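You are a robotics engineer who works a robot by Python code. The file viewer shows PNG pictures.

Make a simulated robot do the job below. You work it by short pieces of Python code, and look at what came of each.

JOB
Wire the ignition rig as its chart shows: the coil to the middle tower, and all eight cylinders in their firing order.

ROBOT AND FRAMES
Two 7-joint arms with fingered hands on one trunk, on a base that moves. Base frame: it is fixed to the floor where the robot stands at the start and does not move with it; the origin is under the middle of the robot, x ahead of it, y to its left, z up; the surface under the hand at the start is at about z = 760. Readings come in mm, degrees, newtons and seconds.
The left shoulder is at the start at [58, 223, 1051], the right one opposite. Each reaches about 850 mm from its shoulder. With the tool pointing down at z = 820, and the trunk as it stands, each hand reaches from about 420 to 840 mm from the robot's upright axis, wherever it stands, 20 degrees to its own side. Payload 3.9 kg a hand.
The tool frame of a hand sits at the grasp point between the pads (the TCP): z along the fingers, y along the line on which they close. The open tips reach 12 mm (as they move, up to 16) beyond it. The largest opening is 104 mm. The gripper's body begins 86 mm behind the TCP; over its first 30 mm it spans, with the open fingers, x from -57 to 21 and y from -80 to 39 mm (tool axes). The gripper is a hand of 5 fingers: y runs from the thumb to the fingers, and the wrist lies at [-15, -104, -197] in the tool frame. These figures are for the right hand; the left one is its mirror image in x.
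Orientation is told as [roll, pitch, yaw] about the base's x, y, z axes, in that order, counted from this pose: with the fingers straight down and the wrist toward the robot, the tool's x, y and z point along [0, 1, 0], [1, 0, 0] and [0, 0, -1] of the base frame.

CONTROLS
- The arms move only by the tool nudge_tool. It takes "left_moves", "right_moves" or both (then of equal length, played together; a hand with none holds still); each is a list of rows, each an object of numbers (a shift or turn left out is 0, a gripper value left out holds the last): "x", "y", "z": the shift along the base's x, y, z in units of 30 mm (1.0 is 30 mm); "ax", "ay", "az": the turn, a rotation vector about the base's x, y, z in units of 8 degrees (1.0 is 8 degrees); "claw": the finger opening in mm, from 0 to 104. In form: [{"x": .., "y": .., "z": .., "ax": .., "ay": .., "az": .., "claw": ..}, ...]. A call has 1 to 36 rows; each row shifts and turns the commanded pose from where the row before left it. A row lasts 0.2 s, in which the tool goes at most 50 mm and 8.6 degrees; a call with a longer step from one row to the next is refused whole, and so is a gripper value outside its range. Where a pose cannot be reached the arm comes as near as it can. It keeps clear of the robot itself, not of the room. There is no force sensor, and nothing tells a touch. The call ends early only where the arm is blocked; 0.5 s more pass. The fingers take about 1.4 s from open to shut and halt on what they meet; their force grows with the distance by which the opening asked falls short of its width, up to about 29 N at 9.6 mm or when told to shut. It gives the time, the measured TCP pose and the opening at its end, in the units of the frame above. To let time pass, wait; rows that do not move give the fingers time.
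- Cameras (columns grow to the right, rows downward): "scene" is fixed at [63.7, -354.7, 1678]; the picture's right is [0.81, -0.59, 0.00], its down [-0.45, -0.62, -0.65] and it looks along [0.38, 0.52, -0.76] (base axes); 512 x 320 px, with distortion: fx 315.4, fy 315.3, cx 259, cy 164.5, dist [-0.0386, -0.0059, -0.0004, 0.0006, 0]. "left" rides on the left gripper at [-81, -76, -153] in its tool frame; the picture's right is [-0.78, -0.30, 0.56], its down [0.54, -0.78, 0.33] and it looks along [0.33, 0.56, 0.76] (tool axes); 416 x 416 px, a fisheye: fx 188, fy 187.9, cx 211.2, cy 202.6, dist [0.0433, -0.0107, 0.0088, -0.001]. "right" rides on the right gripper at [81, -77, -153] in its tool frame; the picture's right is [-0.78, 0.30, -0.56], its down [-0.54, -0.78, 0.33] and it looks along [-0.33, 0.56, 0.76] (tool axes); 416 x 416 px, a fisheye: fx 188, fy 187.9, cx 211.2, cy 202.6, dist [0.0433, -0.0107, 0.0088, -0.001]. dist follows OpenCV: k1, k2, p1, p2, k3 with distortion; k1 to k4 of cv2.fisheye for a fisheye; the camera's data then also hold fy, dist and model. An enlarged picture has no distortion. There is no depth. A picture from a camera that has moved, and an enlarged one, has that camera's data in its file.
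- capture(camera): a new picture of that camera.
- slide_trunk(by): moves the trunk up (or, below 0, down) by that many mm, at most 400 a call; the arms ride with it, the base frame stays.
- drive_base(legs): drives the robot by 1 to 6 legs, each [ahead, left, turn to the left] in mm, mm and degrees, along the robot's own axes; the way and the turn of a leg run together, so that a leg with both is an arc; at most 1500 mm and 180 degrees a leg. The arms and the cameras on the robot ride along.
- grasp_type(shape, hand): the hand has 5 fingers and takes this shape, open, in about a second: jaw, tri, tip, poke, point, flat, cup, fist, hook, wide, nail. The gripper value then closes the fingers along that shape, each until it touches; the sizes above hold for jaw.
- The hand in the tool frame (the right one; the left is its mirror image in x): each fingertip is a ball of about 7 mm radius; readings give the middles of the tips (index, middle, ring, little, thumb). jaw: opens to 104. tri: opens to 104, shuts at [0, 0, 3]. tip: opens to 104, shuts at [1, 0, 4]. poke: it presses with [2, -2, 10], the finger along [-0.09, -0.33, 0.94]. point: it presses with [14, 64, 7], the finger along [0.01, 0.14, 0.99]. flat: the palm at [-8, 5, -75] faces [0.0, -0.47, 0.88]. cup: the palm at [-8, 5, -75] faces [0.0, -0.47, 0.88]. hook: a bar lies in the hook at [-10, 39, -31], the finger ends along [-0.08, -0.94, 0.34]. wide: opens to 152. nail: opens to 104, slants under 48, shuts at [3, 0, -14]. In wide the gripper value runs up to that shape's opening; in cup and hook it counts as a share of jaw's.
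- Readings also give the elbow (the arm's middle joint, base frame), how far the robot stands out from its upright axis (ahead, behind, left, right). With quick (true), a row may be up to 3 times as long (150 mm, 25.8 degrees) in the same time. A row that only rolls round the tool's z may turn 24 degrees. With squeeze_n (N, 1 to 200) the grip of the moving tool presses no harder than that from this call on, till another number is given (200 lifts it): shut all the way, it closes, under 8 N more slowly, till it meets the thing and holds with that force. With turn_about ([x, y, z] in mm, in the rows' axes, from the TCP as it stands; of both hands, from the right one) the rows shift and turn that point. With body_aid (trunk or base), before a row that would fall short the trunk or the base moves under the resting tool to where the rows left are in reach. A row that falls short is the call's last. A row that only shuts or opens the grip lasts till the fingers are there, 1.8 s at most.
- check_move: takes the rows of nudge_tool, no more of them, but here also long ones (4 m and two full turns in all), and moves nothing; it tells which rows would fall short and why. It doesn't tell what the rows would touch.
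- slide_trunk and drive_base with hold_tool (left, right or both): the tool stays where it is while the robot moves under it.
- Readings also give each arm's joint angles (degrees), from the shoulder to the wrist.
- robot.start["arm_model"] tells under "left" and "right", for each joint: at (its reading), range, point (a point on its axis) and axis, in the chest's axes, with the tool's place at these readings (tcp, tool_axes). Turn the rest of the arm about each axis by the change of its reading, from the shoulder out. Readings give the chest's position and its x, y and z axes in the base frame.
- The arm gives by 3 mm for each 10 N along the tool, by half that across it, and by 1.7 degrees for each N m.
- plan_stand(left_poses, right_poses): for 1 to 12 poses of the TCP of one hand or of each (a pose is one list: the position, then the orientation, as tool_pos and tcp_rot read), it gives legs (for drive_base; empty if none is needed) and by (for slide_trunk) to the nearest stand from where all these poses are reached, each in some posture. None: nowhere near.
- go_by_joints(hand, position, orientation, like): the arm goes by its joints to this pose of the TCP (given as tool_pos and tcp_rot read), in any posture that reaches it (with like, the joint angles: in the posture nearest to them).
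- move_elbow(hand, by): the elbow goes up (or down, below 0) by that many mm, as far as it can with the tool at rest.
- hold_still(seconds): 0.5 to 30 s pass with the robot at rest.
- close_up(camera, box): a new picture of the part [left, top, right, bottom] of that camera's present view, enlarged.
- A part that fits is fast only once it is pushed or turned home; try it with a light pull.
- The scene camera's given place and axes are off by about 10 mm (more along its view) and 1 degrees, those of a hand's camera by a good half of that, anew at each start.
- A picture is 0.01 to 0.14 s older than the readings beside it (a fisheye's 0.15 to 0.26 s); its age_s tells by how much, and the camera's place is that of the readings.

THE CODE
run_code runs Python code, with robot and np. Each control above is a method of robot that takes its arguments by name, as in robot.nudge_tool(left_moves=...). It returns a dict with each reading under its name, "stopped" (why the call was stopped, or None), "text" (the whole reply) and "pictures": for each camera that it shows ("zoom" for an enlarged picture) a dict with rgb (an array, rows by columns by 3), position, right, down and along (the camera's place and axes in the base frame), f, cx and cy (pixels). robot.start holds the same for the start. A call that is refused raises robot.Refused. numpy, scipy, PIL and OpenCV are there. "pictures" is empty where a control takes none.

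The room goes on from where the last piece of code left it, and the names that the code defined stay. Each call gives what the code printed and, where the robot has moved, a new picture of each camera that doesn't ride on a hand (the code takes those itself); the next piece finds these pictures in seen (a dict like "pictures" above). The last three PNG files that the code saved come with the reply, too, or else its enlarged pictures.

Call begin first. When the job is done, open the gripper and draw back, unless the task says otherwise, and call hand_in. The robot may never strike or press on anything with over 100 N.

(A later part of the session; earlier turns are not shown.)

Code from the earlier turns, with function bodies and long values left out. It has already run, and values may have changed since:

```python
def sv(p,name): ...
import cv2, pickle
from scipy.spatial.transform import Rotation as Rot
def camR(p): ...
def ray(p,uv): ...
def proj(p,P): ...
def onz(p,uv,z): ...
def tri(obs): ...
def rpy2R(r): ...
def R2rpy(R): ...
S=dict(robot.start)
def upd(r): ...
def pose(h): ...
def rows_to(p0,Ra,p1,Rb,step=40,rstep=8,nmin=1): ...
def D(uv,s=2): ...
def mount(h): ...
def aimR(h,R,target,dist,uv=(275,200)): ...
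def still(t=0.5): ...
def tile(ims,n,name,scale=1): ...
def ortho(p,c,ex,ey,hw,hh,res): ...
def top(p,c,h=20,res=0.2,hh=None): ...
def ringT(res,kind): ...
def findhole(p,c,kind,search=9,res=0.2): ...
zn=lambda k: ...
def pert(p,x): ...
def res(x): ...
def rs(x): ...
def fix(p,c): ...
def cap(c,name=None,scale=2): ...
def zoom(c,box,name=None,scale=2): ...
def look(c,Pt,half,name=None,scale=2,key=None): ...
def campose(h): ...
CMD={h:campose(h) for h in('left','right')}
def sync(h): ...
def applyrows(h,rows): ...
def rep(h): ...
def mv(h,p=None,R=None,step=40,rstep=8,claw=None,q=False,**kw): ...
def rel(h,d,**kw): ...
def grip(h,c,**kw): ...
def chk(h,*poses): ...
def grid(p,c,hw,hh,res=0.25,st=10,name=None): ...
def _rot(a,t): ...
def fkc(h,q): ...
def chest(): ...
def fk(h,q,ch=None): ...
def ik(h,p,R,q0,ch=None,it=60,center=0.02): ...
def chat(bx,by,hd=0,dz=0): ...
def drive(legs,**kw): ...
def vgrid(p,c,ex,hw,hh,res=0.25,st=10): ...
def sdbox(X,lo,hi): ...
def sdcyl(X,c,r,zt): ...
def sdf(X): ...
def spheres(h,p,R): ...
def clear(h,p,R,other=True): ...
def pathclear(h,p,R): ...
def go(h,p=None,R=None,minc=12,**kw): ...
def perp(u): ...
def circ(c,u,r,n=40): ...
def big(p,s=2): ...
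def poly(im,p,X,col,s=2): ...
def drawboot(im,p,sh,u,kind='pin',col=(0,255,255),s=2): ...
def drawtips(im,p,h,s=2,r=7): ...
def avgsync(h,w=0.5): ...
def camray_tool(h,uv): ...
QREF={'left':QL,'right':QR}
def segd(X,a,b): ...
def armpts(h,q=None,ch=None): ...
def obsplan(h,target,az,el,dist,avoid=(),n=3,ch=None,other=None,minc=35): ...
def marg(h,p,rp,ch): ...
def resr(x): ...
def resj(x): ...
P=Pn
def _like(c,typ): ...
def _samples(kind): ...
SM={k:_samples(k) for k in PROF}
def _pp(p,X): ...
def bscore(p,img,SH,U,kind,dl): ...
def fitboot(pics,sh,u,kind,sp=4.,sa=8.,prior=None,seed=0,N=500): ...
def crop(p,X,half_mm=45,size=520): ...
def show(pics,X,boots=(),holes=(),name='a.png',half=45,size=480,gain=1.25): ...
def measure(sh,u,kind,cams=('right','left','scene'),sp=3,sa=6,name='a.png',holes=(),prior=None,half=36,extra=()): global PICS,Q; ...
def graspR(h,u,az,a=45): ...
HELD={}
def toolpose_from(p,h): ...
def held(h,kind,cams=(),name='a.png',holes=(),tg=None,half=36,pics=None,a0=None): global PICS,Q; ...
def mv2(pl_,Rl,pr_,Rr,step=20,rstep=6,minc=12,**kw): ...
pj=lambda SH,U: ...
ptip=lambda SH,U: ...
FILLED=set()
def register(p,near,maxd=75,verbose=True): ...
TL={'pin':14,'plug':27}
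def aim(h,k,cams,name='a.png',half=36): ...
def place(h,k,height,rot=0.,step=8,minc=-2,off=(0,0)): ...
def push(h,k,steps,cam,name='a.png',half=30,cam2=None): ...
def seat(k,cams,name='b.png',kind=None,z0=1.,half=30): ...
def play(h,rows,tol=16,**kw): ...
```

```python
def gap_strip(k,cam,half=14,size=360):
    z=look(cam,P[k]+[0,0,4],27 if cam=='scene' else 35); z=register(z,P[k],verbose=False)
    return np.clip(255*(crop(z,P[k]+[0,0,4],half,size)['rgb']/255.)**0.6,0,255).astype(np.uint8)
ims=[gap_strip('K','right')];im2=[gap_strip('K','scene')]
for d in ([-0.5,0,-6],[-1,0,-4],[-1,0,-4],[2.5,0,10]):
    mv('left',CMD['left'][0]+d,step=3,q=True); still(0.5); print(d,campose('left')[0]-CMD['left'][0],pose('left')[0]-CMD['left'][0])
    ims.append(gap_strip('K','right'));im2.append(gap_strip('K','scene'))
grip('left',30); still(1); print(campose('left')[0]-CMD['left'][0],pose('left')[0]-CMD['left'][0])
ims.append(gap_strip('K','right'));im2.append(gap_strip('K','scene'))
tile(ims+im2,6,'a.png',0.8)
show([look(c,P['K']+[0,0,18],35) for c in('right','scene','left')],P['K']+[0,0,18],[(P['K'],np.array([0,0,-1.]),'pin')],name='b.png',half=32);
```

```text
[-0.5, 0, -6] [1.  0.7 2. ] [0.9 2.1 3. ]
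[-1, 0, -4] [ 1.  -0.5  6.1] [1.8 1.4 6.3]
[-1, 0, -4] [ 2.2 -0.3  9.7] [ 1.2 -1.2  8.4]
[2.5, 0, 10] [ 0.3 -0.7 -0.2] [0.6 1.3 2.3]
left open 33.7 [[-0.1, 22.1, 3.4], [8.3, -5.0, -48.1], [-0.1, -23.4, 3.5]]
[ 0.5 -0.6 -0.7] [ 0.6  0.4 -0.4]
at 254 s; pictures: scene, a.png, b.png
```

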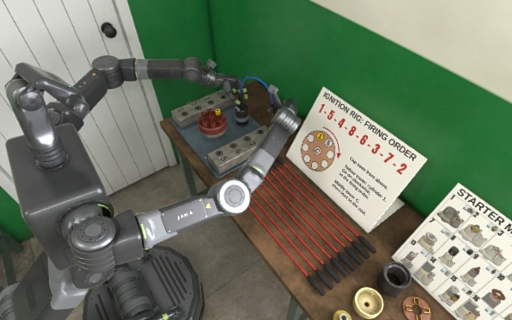

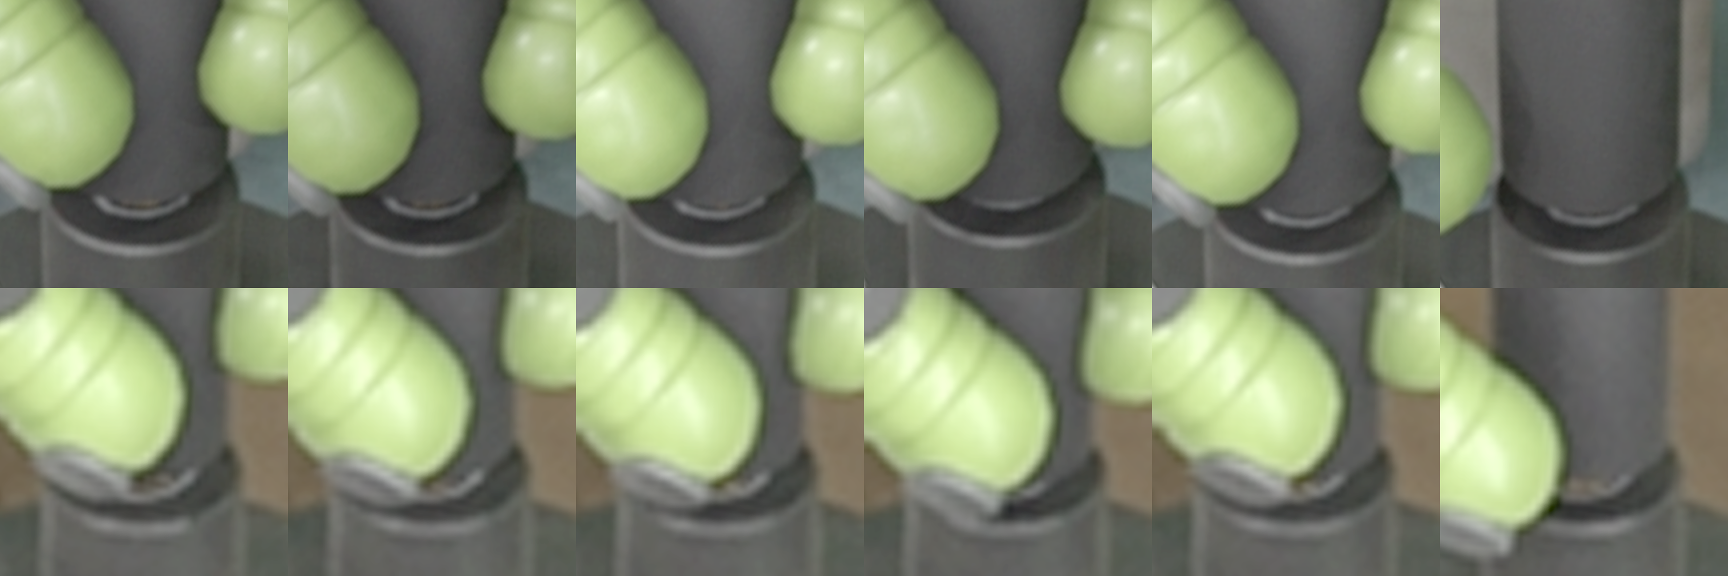

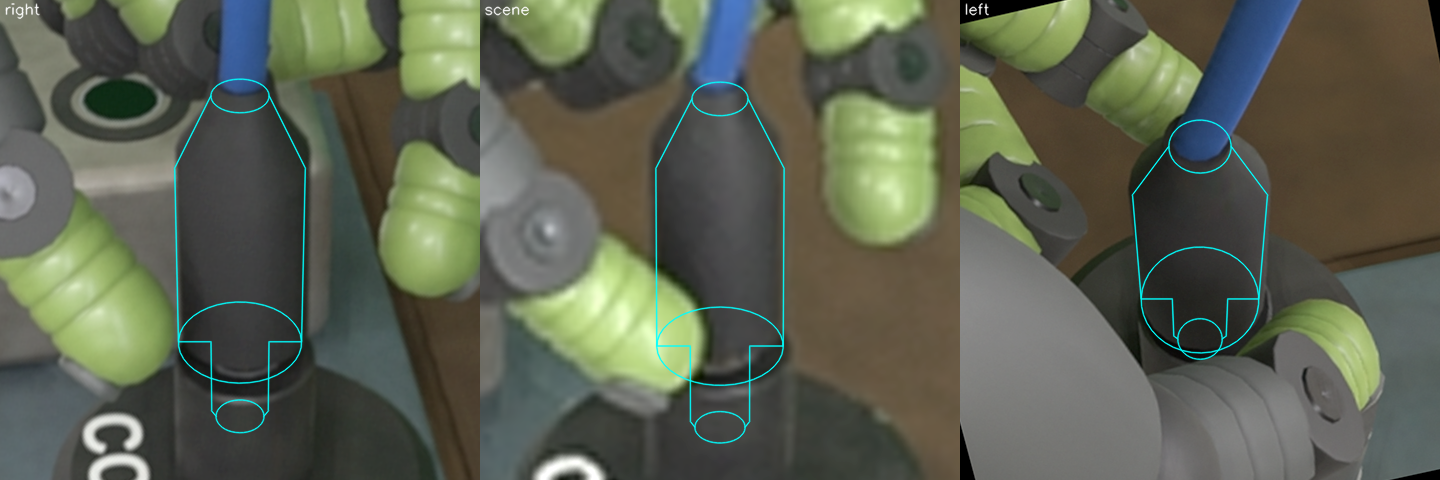

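```python
t,R=campose('left'); print('now',t)
pg=P['K']+[0,0,2.2+19]-CMD['left'][1]@np.array([0,0,1.5]); print(pg-CMD['left'][0])
go('left',pg,step=4,minc=-2); grip('left',0); still(0.5); print(campose('left')[0]-CMD['left'][0],pose('left')[0]-CMD['left'][0])
def wiggle(h,amp=1.5,n=1,k=8):
    rows=[];prev=np.zeros(2)
    for i in range(1,n*k+2):
        cur=amp*np.array([np.cos(2*np.pi*i/k),np.sin(2*np.pi*i/k)]) if i<=n*k else np.zeros(2)
        d=cur-prev; prev=cur; rows.append(dict(x=d[0]/30,y=d[1]/30))
    return play(h,rows,tol=22)
ims=[gap_strip('K','right')];im2=[gap_strip('K','scene')]
for d in ([-2,0,-9],[-1,0,-4],[-1,0,-3],[4,0,16]):
    mv('left',CMD['left'][0]+d,step=3,q=True,tol=22)
    if d[2]<0: wiggle('left',2.0)
    still(0.5); print(d,campose('left')[0]-CMD['left'][0],pose('left')[0]-CMD['left'][0],S['left_opening'])
    ims.append(gap_strip('K','right'));im2.append(gap_strip('K','scene'))
tile(ims+im2,5,'a.png',0.8)
```

```text
now [614.7 524.2 887.4]
[-2.9  4.   4.5]
left cmd [611.2 528.8 892.6] [-43.2  -0.3  15. ] meas-cmd [0.8 1.1 0.7] [ 0.  -0.1 -0.1] open 33.1 J [ 98.3  46.5 -92.9  77.4  84.  -31.6  64.3]
left open 13.1 [[-1.5, 13.7, 3.6], [7.6, -3.4, -53.6], [-0.4, -14.9, 3.2]]
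[ 0.4  0.7 -0.6] [0.1 0.8 0.1]
[-2, 0, -9] [ 0.6 -0.4  6.6] [1.  0.3 7.2] 11.6
[-1, 0, -4] [ 2.3 -1.   8.8] [ 3.  -1.1  8.6] 12.3
[-1, 0, -3] [ 3.6 -1.6  9.3] [ 3.3 -0.7 10. ] 12.9
[4, 0, 16] [ 0.4 -1.1 -5. ] [ 0.7 -1.  -2.9] 12.2
at 269 s; pictures: scene, a.png
```

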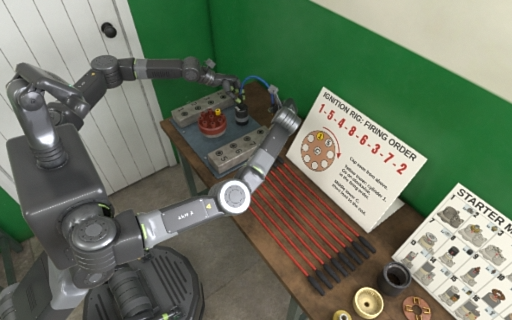

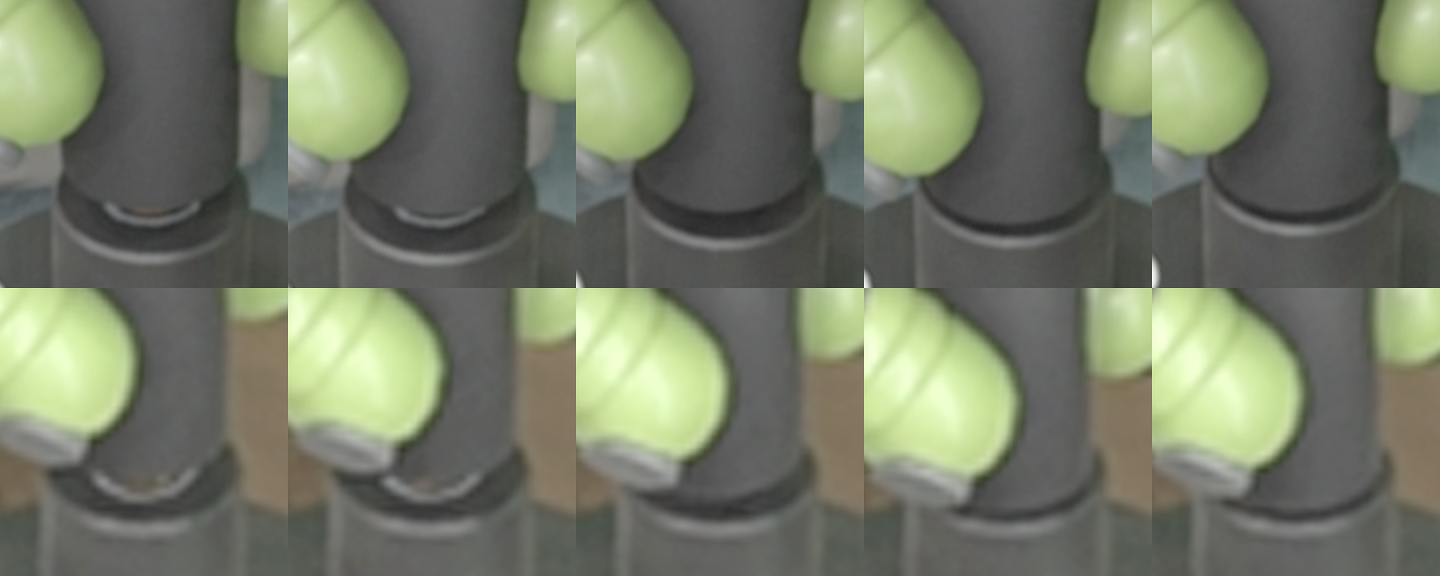

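```python
FILLED.add('K')
rel('left',[0,0,-4],q=True); grip('left',32)
go('left',CMD['left'][0]-CMD['left'][1][:,2]*50,step=12,minc=0,q=True); avgsync('left',0.7)
go('left',[480,620,1010],rpy2R([-35,0,20]))
print(clear('right',[590,303,802],rpy2R([35,0,-12]))[:3])
go('right',[595,305,880],rpy2R([40,0,-12]),step=12,q=True); go('right',[590,303,802],rpy2R([35,0,-12]),step=8,minc=8)
grip('right',34); still(1)
go('right',CMD['right'][0]-CMD['right'][1][:,2]*60,step=12,minc=8,q=True); go('right',[480,200,950],rpy2R([35,0,-10]),q=True); still(1)
zoom('scene',[190,70,330,200],'a.png',1.5); cap('right','b.png',1.5);
```

```text
left open 33.5 [[0.6, 22.5, 3.9], [8.6, -4.6, -48.0], [-0.1, -24.7, 2.9]]
left cmd [ 480.  620. 1010.] [-35.   0.  20.] meas-cmd [-0.  -2.1  1.8] [ 0.2 -0.2  0.3] open 33.6 J [117.1  69.3 -91.6 104.7  82.2 -56.6  72.3]
[(26, 'thumb', 'bankR'), (31, 'index', 'table'), (42, 'indexK', 'chart')]
right cmd [590. 303. 802.] [ 35.   0. -12.] meas-cmd [ 0.2 -0.6  1.4] [ 0.2 -0.2  0.3] open 8.6 J [  74.2   24.3  -66.2   77.  -135.6   50.8 -103.5]
right open 35.4 [[-0.3, 24.9, 3.7], [-7.8, -4.1, -48.2], [-0.1, -24.2, 3.1]]
at 286 s; pictures: scene, a.png, b.png
```

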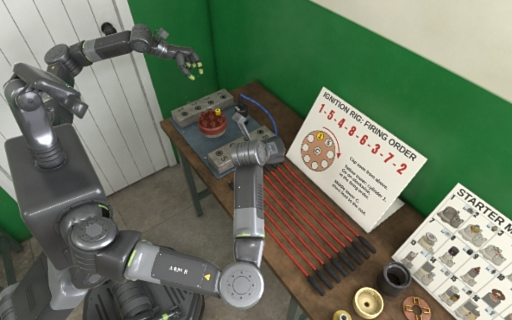

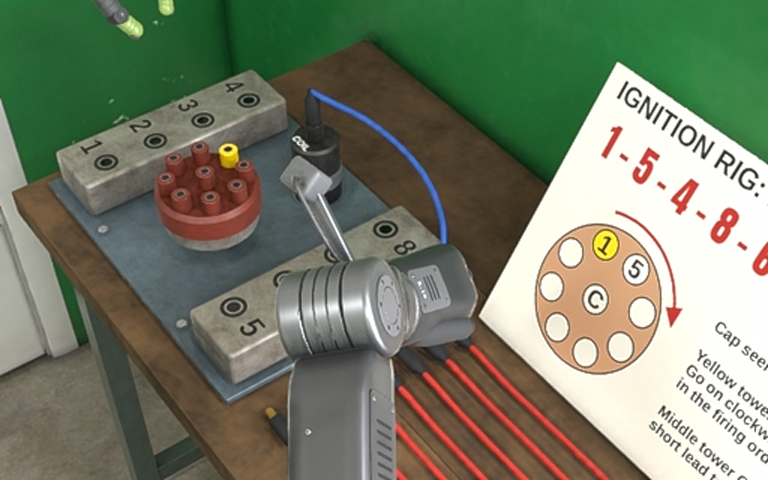

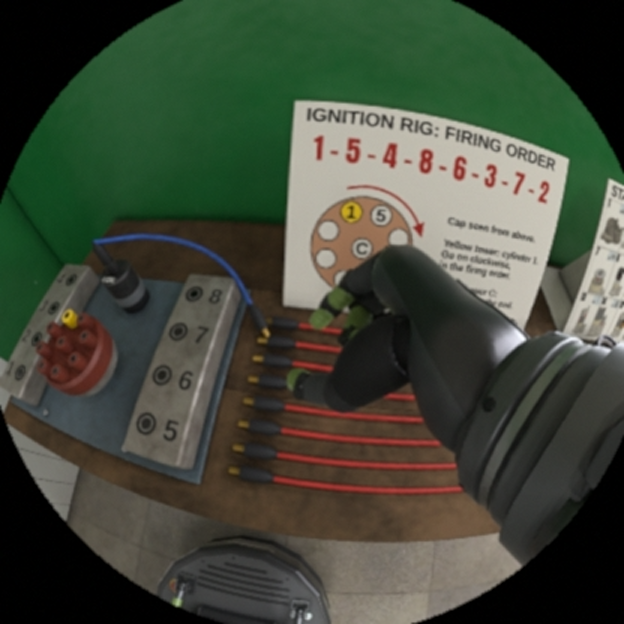

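```python
X=P['K']+[20,-30,40]
show([look(c,X,h) for c,h in(('right',45),('scene',27),('left',50))],X,half=80);
```

```text
at 286 s; pictures: a.png
```

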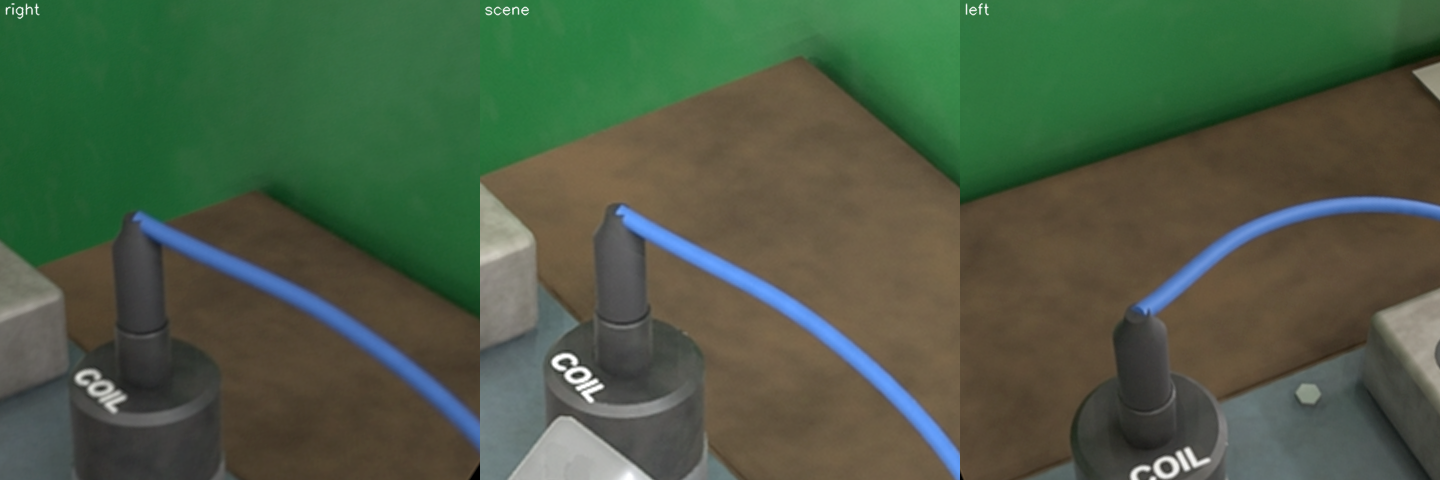

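```python
go('left',[560,520,1020],rpy2R([-15,0,20]),q=True); still(0.5)
pa=cap('left'); X=np.array([585,300,790.])
pics=[look(c,X,h) for c,h in(('right',40),('left',40))]
Q=show(pics,X,half=60)
Q2=show([look('left',[650,430,840],75),look('right',[650,430,840],75)],[650,430,840],half=170,name='b.png',size=640)
```

```text
at 288 s; pictures: scene, a.png, b.png
```

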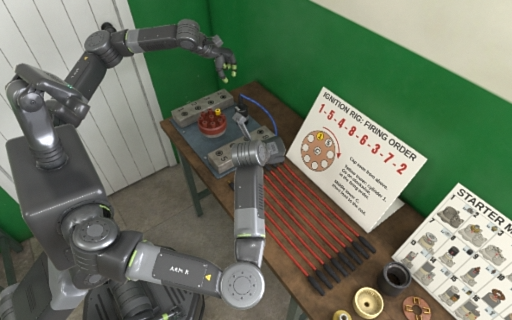

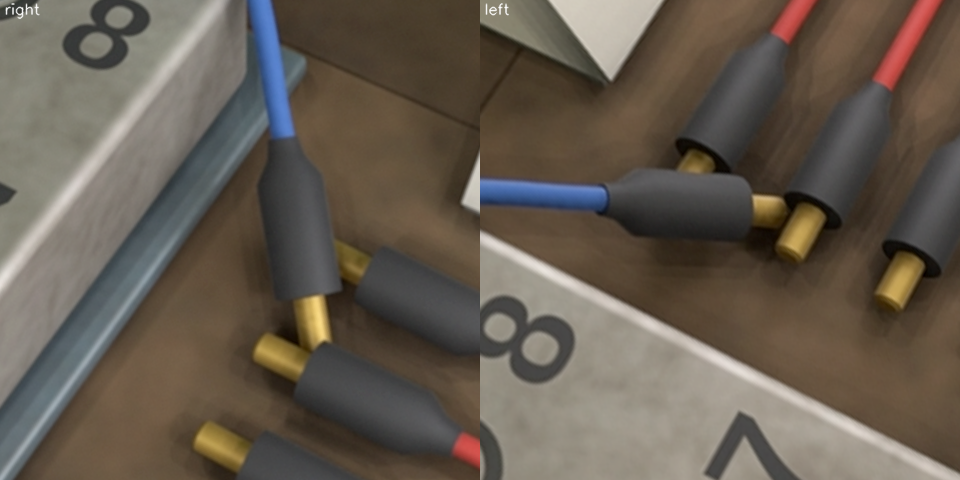

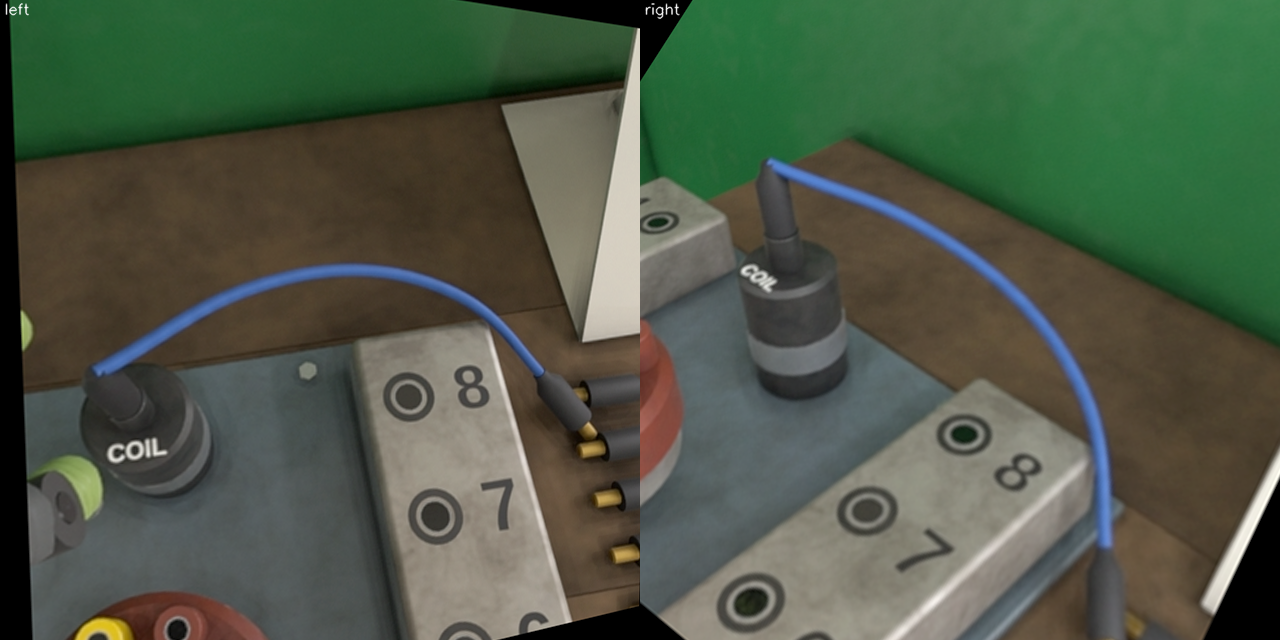

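```python
def driveto(x,y,hd=0,**kw):
    bx,by,bh=S['robot x, y, heading']; d=Rot.from_euler('z',-bh,degrees=True).apply([x-bx,y-by,0])
    return drive([[float(d[0]),float(d[1]),float(hd-bh)]],**kw)
def pickR(h,a=45,az=0): return rpy2R([a if h=='left' else -a,0,az])
mv2([440,600,1000],rpy2R([0,0,10]),[440,130,1000],rpy2R([0,0,-10]),step=40,rstep=8)
driveto(-100,30)
def lying(z=767.0,sz=1.5): return lambda SH,U:0.5*((SH[:,2]-z)/sz)**2+0.5*(U[:,2]/0.02)**2
def survey(x):
    mv2([x+15,325,930],rpy2R([0,5,10]),[x+15,-235,930],rpy2R([0,5,-10]),step=40,rstep=8); still()
    return look('left',[x,270,768],35),look('right',[x,-180,768],35)
zl,zr=survey(389)
BL=fitboot([zl],[389,273,767],[0,1,0],'pin',2.5,2,lying(767,0.3)); BR=fitboot([zr],[391,-186,767],[0,-1,0],'plug',2.5,2,lying(767,0.3)); print(BL,BR)
mv2([385,262,850],pickR('left',30),[387,-170,850],pickR('right',30),step=30,rstep=8)
mv2([385,255,805],pickR('left'),[387,-166,805],pickR('right'),step=20,rstep=8); grip('left',24); grip('right',24); still()
avgsync('left');avgsync('right')
zl2=look('left',BL[0],35); zr2=look('right',BR[0],35)
BL=fitboot([zl,zl2],BL[0],BL[1],'pin',2.1,2,lying(767,3)); BR=fitboot([zr,zr2],BR[0],BR[1],'plug',2.1,2,lying(767,3)); print(BL,BR)
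show([zl,zl2],BL[0]-8*BL[1],[(BL[0],BL[1],'pin')],name='a.png',size=400); show([zr,zr2],BR[0]-8*BR[1],[(BR[0],BR[1],'plug')],name='b.png',size=400);
```

```text
left cmd [ 440.  600. 1000.] [ 0.  0. 10.] meas-cmd [-0.4  0.3  0.6] [-0.1 -0.  -0.1] open 33.6 J [125.8  56.6 -97.8 108.1  75.9 -81.4  61.9]
right cmd [ 440.  130. 1000.] [ -0.   0. -10.] meas-cmd [-0.2  0.5  3.3] [ 0.2 -0.   0.3] open 35.2 J [ 101.2   45.4  -65.5  108.2 -116.   100.4 -116.2]
base [-106.3, 27.2, -0.0] [435.5 291.4 998.8] [ 434.7 -177.9 1000.2]
left cmd [404. 325. 930.] [-0.  5. 10.] meas-cmd [-0.6  1.5  1. ] [ 0.1 -0.1 -0.1] open 33.6 J [119.7  65.3 -99.7 114.1  73.9 -78.2  60.3]
right cmd [ 404. -235.  930.] [  0.   5. -10.] meas-cmd [ 0.5 -0.3  3.7] [-0.1 -0.2  0.1] open 35.2 J [  92.5   57.9  -66.   114.9 -114.7   93.7 -119.1]
(array([389.1, 273.6, 767. ]), array([0., 1., 0.]), [34.5]) (array([ 387.9, -190.4,  767. ]), array([ 0., -1., -0.]), [33.3])
left cmd [385. 262. 850.] [30.  0.  0.] meas-cmd [0.2 0.  1.6] [0.3 0.  0.1] open 33.6 J [ 114.5   42.4 -112.7  123.5   50.5  -94.1   73.2]
right cmd [ 387. -170.  850.] [-30.   0.   0.] meas-cmd [1.1 0.  2.1] [0.1 0.  0.3] open 35.2 J [  96.2   37.9  -91.3  120.7 -136.5  107.3 -114.1]
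left cmd [385. 255. 805.] [45.  0.  0.] meas-cmd [1.2 0.1 0.2] [-0.   0.2  0. ] open 33.6 J [ 107.9   29.3 -120.1  117.1   44.8 -103.1   76.5]
right cmd [ 387. -166.  805.] [-45.   0.   0.] meas-cmd [ 0.7 -0.3  0.7] [-0.4  0.1  0.1] open 35.2 J [ 100.7   25.6 -111.1  113.7 -137.9  109.7 -107.4]
left open 23.8 [[-0.1, 19.3, 4.0], [9.1, -3.4, -47.4], [0.5, -19.9, 3.4]]
right open 23.0 [[-0.2, 18.3, 4.4], [-9.1, -4.1, -47.0], [0.7, -18.4, 3.3]]
(array([389. , 273.6, 767.8]), array([0., 1., 0.]), [33.8, 26.6]) (array([ 387.8, -190. ,  769. ]), array([ 0., -1.,  0.]), [33.7, 16.4])
at 301 s; pictures: scene, a.png, b.png
```

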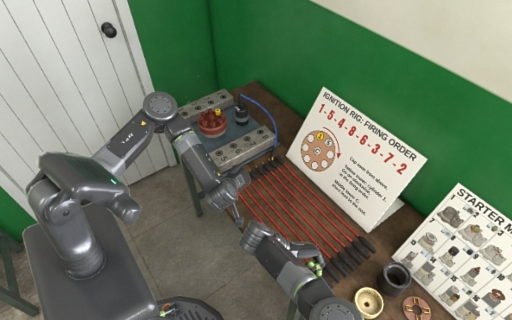

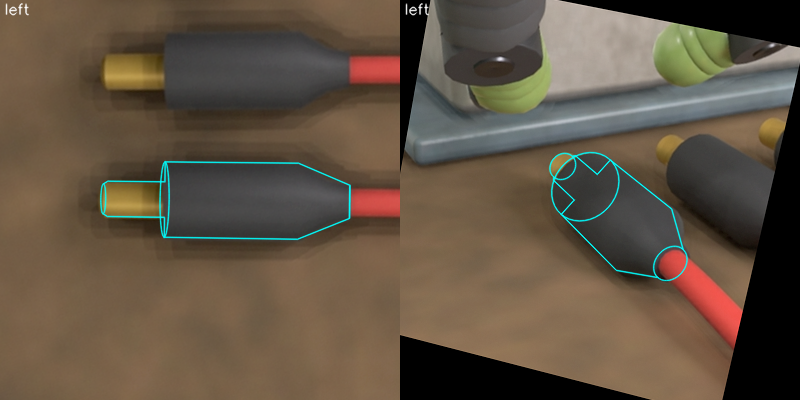

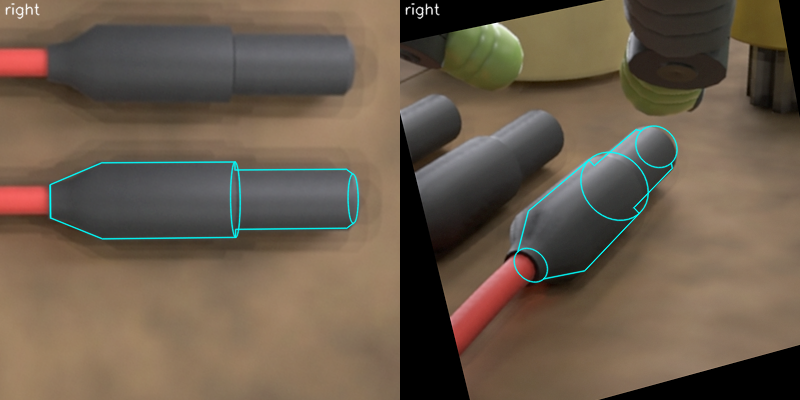

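```python
def give(h):
    t,R=campose(h); return np.round((t+pose(h)[0])/2-CMD[h][0],1)
def descend(GL,GR,zs=(10,4,1,-0.5)):
    for dz in zs:
        mv2(None if GL is None else GL+[0,0,dz]-3.5*CMD['left'][1][:,2],None,None if GR is None else GR+[0,0,dz]-3.5*CMD['right'][1][:,2],None,step=5,minc=-5)
        still(0.5); print(dz,give('left'),give('right'),S['left_fingertips'][0],S['right_fingertips'][0])
import io,contextlib
def rep(h):
    if QUIET: return
    p,R=pose(h); print(h,'cmd',CMD[h][0],R2rpy(CMD[h][1]),'meas-cmd',p-CMD[h][0],'open',S[h+'_opening'],'J',np.round(S[h+'_joint angles']).astype(int))
QUIET=True
GL=np.array([389-4,273.6-19,768.3]); GR=np.array([387.8-3.3,-190+20,769.0])
descend(GL,GR)
show([look('left',GL,35),look('right',GR,35)][:1],GL,name='a.png',size=400); show([look('right',GR,35)],GR,name='b.png',size=400);
```

```text
10 [ 0.8  0.8 -0.3] [ 2.3 -0.9  1.1] [-0.1, 19.3, 4.0] [-0.2, 18.3, 4.4]
4 [ 0.6 -0.7  2.4] [ 0.5 -0.8  2.4] [-0.2, 18.4, 3.9] [0.0, 17.4, 4.2]
1 [ 0.9 -0.8  3.9] [ 0.2 -1.6  4.7] [0.2, 18.3, 3.9] [-0.4, 17.9, 4.7]
-0.5 [ 0.7 -0.4  5.5] [-0.7 -1.1  4. ] [0.2, 18.3, 3.9] [0.1, 21.2, 3.6]
at 307 s; pictures: scene, a.png, b.png
```

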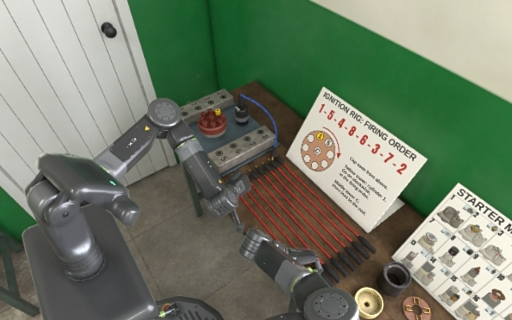

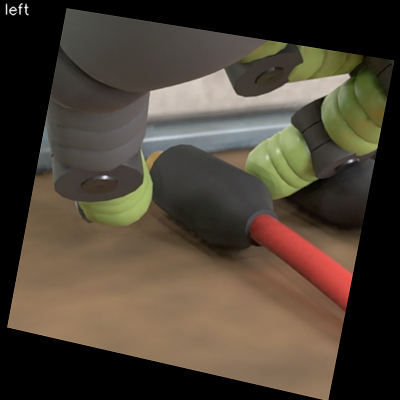

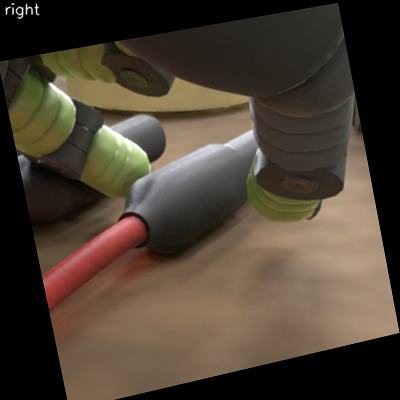

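```python
descend(GL,GR,(6,))
GL=GL-[5,0,0];GR=GR-[5,0,0]; descend(GL,GR,(5,))
GL=GL-[5,0,0];GR=GR-[5,0,0]; descend(GL,GR,(3,1,-0.5))
def both(XL,XR,name='a.png',half=40,size=400,bl=(),br=()):
    a=show([look('left',XL,35)],XL,bl,name=None,half=half,size=size)[0]; b=show([look('right',XR,35)],XR,br,name=None,half=half,size=size)[0]
    tile([np.clip(255*(q['rgb']/255.)**0.8,0,255).astype(np.uint8) for q in(a,b)],2,name)
both(GL,GR)
```

```text
6 [ 0.3 -0.3  0.8] [ 0.7 -2.1  2.2] [0.3, 20.0, 4.4] [-0.2, 18.4, 3.9]
5 [0.2 0.5 0.2] [-0.3 -0.5  1.9] [0.3, 20.0, 4.4] [0.1, 19.8, 4.2]
3 [1.  0.5 0.7] [-0.2  0.   1.8] [0.1, 18.9, 4.2] [-0.3, 18.0, 2.9]
1 [-0.2  0.5  2.2] [ 1.1 -1.4  0.8] [0.1, 20.5, 4.2] [-0.1, 18.5, 3.2]
-0.5 [0.5 0.5 0.7] [ 0.5 -1.6  1.2] [0.1, 19.0, 4.3] [-0.1, 18.5, 3.2]
at 314 s; pictures: scene, a.png
```

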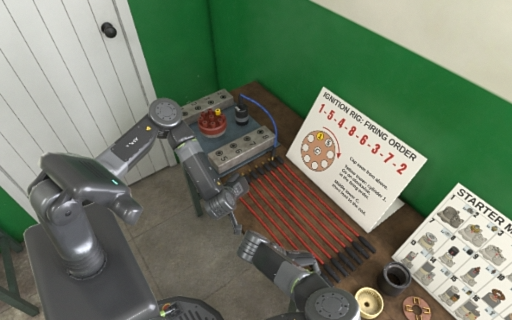

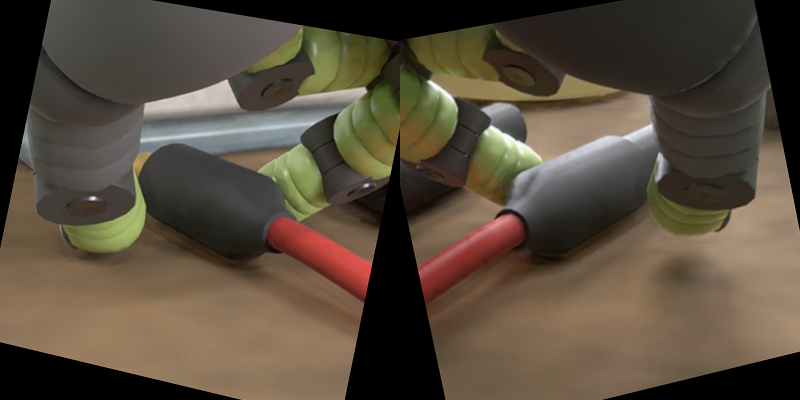

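```python
descend(GL,GR-[0,0,1.2],(-1.7,))
def grip2(cl,cr,**kw):
    r=upd(robot.nudge_tool(left_moves=[dict(claw=cl)],right_moves=[dict(claw=cr)],**kw)); still(0.5); print('open',S['left_opening'],S['right_opening'])
grip2(0,0); print(give('left'),give('right'))
from scipy.special import ellipk,ellipe
def archd(phi,Lc=380,l=45):
    m=np.sin(np.radians(phi)/2)**2; return Lc*(2*ellipe(m)/ellipk(m)-1)+l*np.cos(np.radians(phi))
print([round(archd(p)) for p in(0,30,60,80,90)],np.linalg.norm(CMD['left'][0]-CMD['right'][0]))
mv2(CMD['left'][0]+[0,-1.5,25],None,CMD['right'][0]+[0,1.5,25],None,step=6,minc=-5); still(0.5)
HELD['left']['tg']=19;HELD['right']['tg']=20
held('left','pin',a0=45,name='a.png'); held('right','plug',a0=45,name='b.png'); print(S['left_opening'],S['right_opening'])
```

```text
-1.7 [-0.5  0.2  1.8] [-0.2 -0.2  0.9] [0.1, 19.0, 4.3] [-0.1, 18.5, 3.2]
open 8.9 13.4
[0.1 0.5 2. ] [-0.2 -0.5  1.1]
[425, 393, 304, 220, 174] 419.65084826545353
left held a=45.9 side=1.8 grip=15.5 axis pt [-0.9 -0.2  2.8] sh [374.6 269.4 792.5] u [0.031, 0.999, -0.014] [25.1]
right held a=53.2 side=-1.3 grip=20.0 axis pt [1.7 0.5 3.2] sh [ 375.2 -187.1  787.9] u [-0.019, -0.99, -0.141] [14.8]
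10.8 13.4
at 319 s; pictures: scene, a.png, b.png
```

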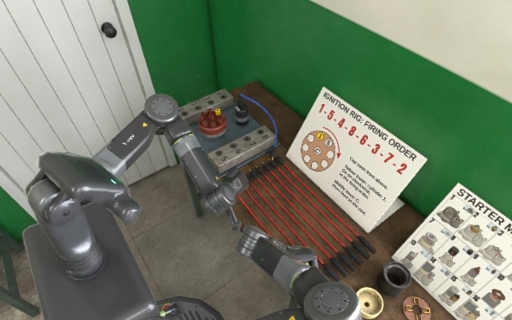

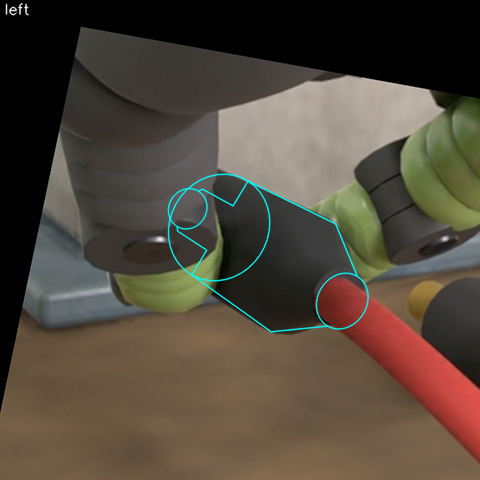

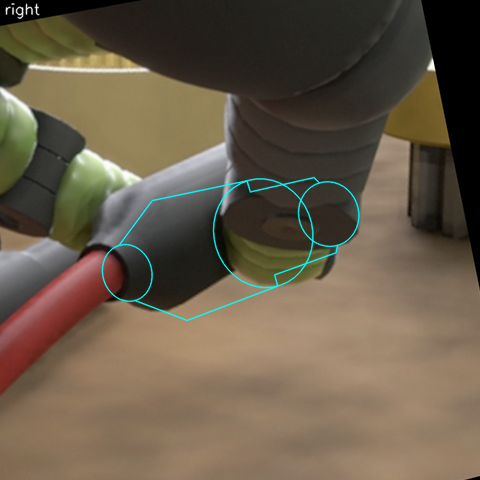

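```python
def _like(c,typ):
    r,g,b=c[...,0],c[...,1],c[...,2]
    if typ==0:
        v=c.mean(-1); ch=c.max(-1)-c.min(-1)
        return np.exp(-(np.maximum(0,v-65)/65)**2)*np.exp(-(np.maximum(0,ch-5)/8)**2)
    if typ==2: return np.clip((np.maximum((r-g)/(r+10),(b-r)/(b+10))-0.42)/0.15,0,1)
    s=(r-b)/(r+8); q=g/(r+1)
    return np.clip((s-0.45)/0.15,0,1)*np.exp(-(np.maximum(0,np.abs(q-0.72)-0.12)/0.06)**2)
for k in SM: SM[k]=np.vstack([_samples(k),[(1,41.5,3.0,0,a,2,1.0) for a in np.radians([-85,-60,-30,0,30,60,85])]])
def bscore(p,img,SH,U,kind,dl):
    M=SM[kind]; mode,t,r,sl,an,ty,w=M.T
    v=SH-p['position']; v/=np.linalg.norm(v,axis=1)[:,None]
    n=np.cross(U,v); n/=np.linalg.norm(n,axis=1)[:,None]
    m=np.cross(n,U); cs=(U*v).sum(1); up=U-cs[:,None]*v; up/=np.linalg.norm(up,axis=1)[:,None]
    m*=np.sign((m*up).sum(1)+1e-9)[:,None]
    n,m,Ux,up=[a[:,None] for a in(n,m,U,up)]
    cn=np.where(mode==0,an,np.sin(an))[None,:,None]; cm=np.where(mode==0,0,np.cos(an)*np.where(mode==1,1,-1))[None,:,None]
    X=SH[:,None]-Ux*t[None,:,None]+r[None,:,None]*(cn*n+cm*m)
    N=np.where((mode==0)[None,:,None],cn*n+sl[None,:,None]*up,cn*n*np.abs(cs)[:,None,None]+cm*up)
    N/=np.linalg.norm(N,axis=2)[...,None]
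    a=_pp(p,X-N*dl).astype(np.float32); b=_pp(p,X+N*dl).astype(np.float32)
    ci=cv2.remap(img,a[...,0],a[...,1],cv2.INTER_LINEAR,borderValue=(0,255,0)); co=cv2.remap(img,b[...,0],b[...,1],cv2.INTER_LINEAR,borderValue=(0,255,0))
    T=ty[None]
    li=np.where(T==0,_like(ci,0),np.where(T==1,_like(ci,1),_like(ci,2))); lo=np.where(T==0,_like(co,0),np.where(T==1,_like(co,1),_like(co,2)))
    d=np.linalg.norm(ci-co,axis=2)
    W=w[None]*np.where(T==2,(cs>0.1)[:,None],1)*np.where((mode==2)[None],(cs<0.55)[:,None],1)*np.where(((mode==0)&(t>30))[None],(np.abs(cs)<0.8)[:,None],1)
    return (li*(d/(d+14))*(1-0.45*lo)*W).sum(1)
held('right','plug',a0=45,name='b.png',tg=20)
def archpose(c,phi,az=0,l=45,aL=45,aR=45,dl=0):
    """poses of both hands: c = mid point between the pinches, phi = nose-down angle, az = yaw of the pair"""
    d=archd(phi,l=l); e=Rot.from_euler('z',az,degrees=True).apply([0,1,0]); c=np.array(c,float); dz=np.array([0,0,dl*np.sin(np.radians(phi))])
    RL=rpy2R([aL-phi,0,az]); RR=rpy2R([phi-aR,0,az])
    return c+e*d/2-2.5*RL[:,2],RL,c-e*d/2-dz-2.5*RR[:,2],RR
c0=(CMD['left'][0]+CMD['right'][0])/2
for phi,z in[(15,830),(30,860),(50,900),(70,940),(88,980)]:
    mv2(*archpose([c0[0]+phi*0.3,c0[1],z],phi),step=15,rstep=5)
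still(0.5)
held('left','pin',['right'],a0=45,name='a.png'); held('right','plug',['left'],a0=45,name='c.png'); print(S['left_opening'],S['right_opening'])
```

```text
right held a=40.3 side=-8.0 grip=19.5 axis pt [-1.4  1.8  0.5] sh [ 374.3 -186.8  796.4] u [-0.136, -0.987, 0.084] [17.6]
left held a=46.9 side=-4.1 grip=19.4 axis pt [-1.8 -0.2  3.8] sh [400.  131.  961.1] u [-0.07, 0.002, -0.998] [23.3, 41.1]
right held a=48.8 side=-9.6 grip=14.6 axis pt [-0.1 -0.1  1.5] sh [398.2 -50.7 966.9] u [-0.168, 0.03, -0.985] [25.3, 38.6]
11.6 12.3
at 327 s; pictures: scene, b.png, a.png, c.png
```

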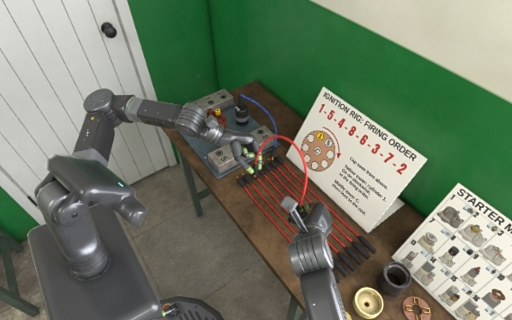

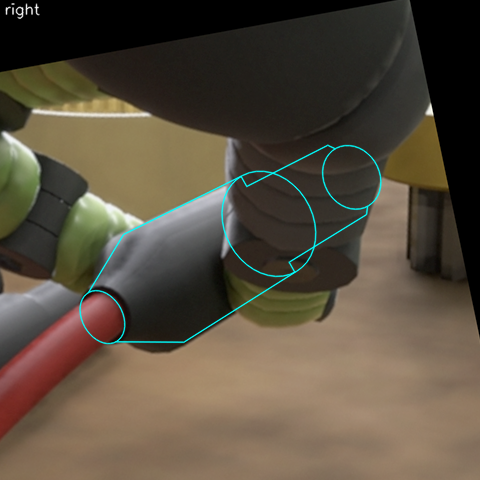

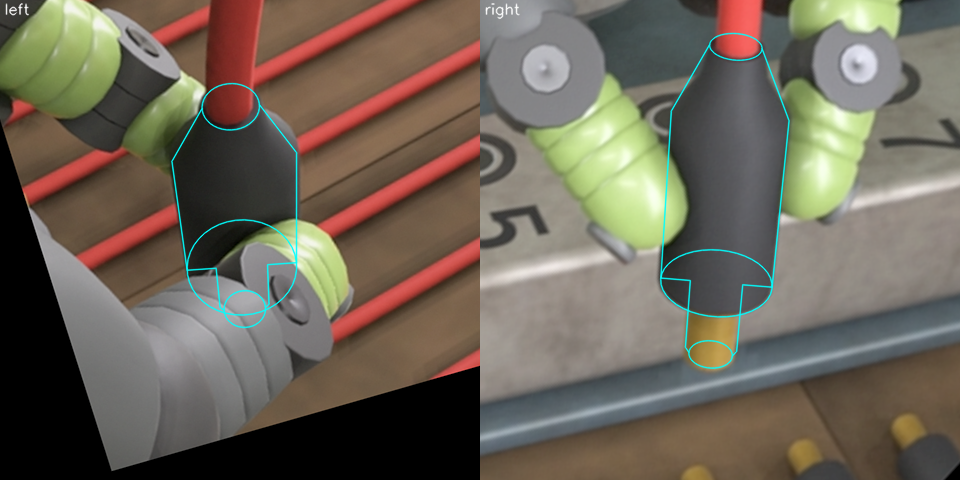

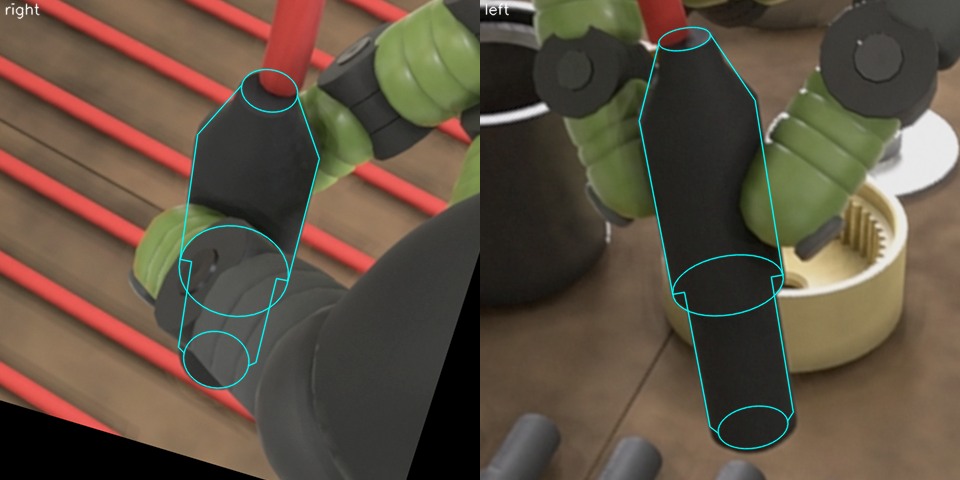

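```python
def upright(h,psi):
    """hand orientation with yaw psi that makes the held boot vertical"""
    R=rpy2R([-45 if h=='left' else 45,0,psi]); u=R@HELD[h]['ut']; ax=np.cross(u,[0,0,-1.]); s=np.linalg.norm(ax)
    return Rot.from_rotvec(ax/max(s,1e-9)*np.arcsin(s)).as_matrix()@R
def tipat(h,X,R):
    H=HELD[h]; return np.array(X,float)-R@(H['st']+TL[H['kind']]*H['ut'])
def margin(h,p,R,ch=None):
    q,e,m,pts=ik(h,np.array(p,float),R,QREF[h],ch,it=50); return round(m) if e<2 else -round(e)
for bx,by in[(-100,300),(-100,380),(-100,450),(-140,330)]:
    ch=chat(bx,by); print(bx,by,[margin('left',tipat('left',P['T2'],upright('left',p)),upright('left',p),ch) for p in(0,20,40)],[margin('right',tipat('right',P['W5']-[0,0,27],upright('right',p)),upright('right',p),ch) for p in(-20,0,15,30)])
```

```text
-100 300 [50, 36, 28] [5, 4, 25, 38]
-100 380 [46, 34, 29] [-16, 11, 33, 21]
-100 450 [45, 35, 30] [-25, 21, 32, 8]
-140 330 [59, 45, 37] [3, 11, 36, 19]
at 327 s; pictures: none, as the robot has not moved
```

```python
driveto(-100,380)
def hover(k,psiL,psiR,azR,dist=175,h=30,dzR=0):
    RL=upright('left',psiL); RR=upright('right',psiR)
    pL=tipat('left',P[k]+[0,0,h],RL); pR=pL+dist*np.array([np.cos(np.radians(azR)),np.sin(np.radians(azR)),0])+[0,0,dzR]
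    return pL,RL,pR,RR
pL,RL,pR,RR=hover('T2',15,8,-95)
mv2(pL+[0,0,45],RL,pR+[0,0,45],RR,step=20,rstep=5); mv2(pL,RL,pR,RR,step=12); still(0.5); avgsync('left'); avgsync('right')
tip,u=aim('left','T2',['right','scene'],half=50)
```

```text
base [-95.1, 382.5, -0.5] [410.7 487.6 980.7] [407.  298.9 984.3]
  reg right ['T1', 'T2', 'T3', 'T8', 'C'] [-0.2  0.2  0.2]
  reg scene ['T3', 'T4', 'T8', 'C'] [-0. -0. -0.]
left held a=47.1 side=-1.7 grip=17.3 axis pt [-1.2 -1.7  3.1] sh [509.7 511.5 916.5] u [0.04, 0.011, -0.999] [17.8, 39.0, 20.4]
  tip-hole [ 0.1  0.  32.1] tilt [2.3 0.6]
at 334 s; pictures: scene, a.png
```

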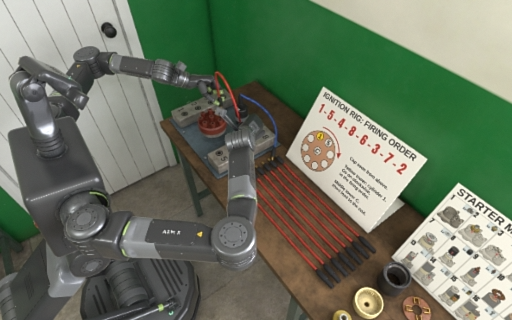

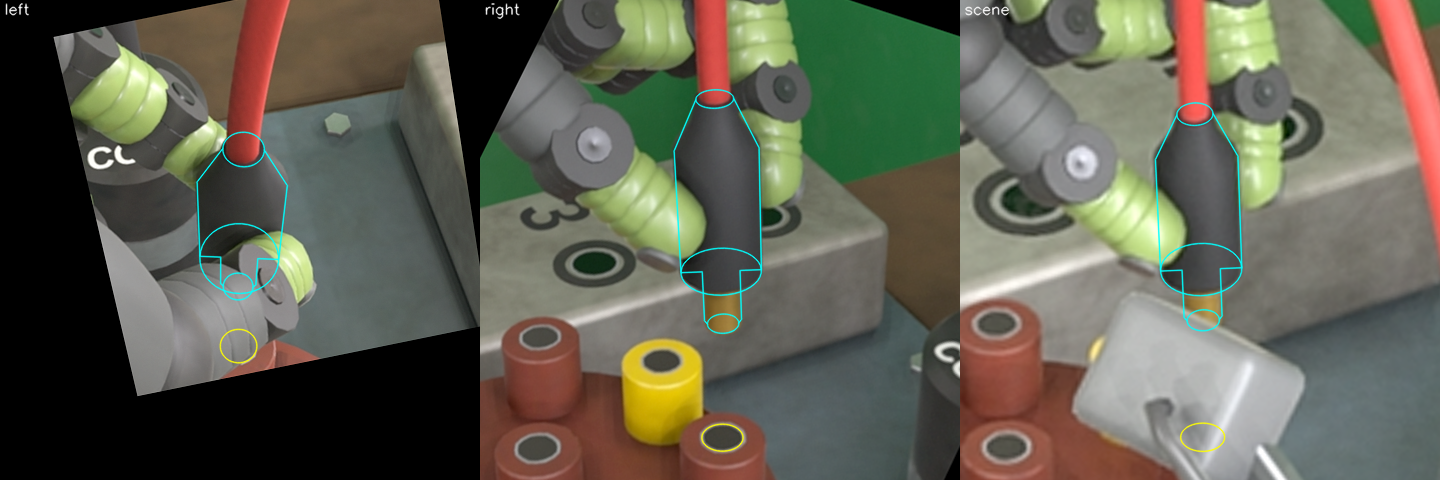

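```python
place('left','T2',4,rot=0.8); tip,u=aim('left','T2',['right'],name='b.png')
place('left','T2',3); push('left','T2',[0,5,5],'right')
```

```text
reg right ['T2', 'T3', 'T4', 'C'] [-0.3  0.2  0.1]
left held a=48.0 side=-3.7 grip=18.8 axis pt [-1.3 -1.7  3.1] sh [511.1 511.3 887.8] u [-0.019, -0.024, -1.0] [12.5, 37.6]
  tip-hole [ 0.7 -0.7  3.3] tilt [-1.1 -1.4]
  cmd tip z 3.0 give [-0.9  0.   1. ] [ 0.8 -0.4  1.4] [ 0.1 -0.2 -0.1] open 10.6
  cmd tip z -2.0 give [-0.3 -0.5  1.7] [-0.2  1.2  2.4] [ 0.1 -0.2  0. ] open 10.6
  cmd tip z -7.0 give [0.2 1.3 5. ] [-0.9  0.5  4.8] [ 0.1 -0.6 -0.1] open 9.4
at 340 s; pictures: scene, b.png, a.png
```

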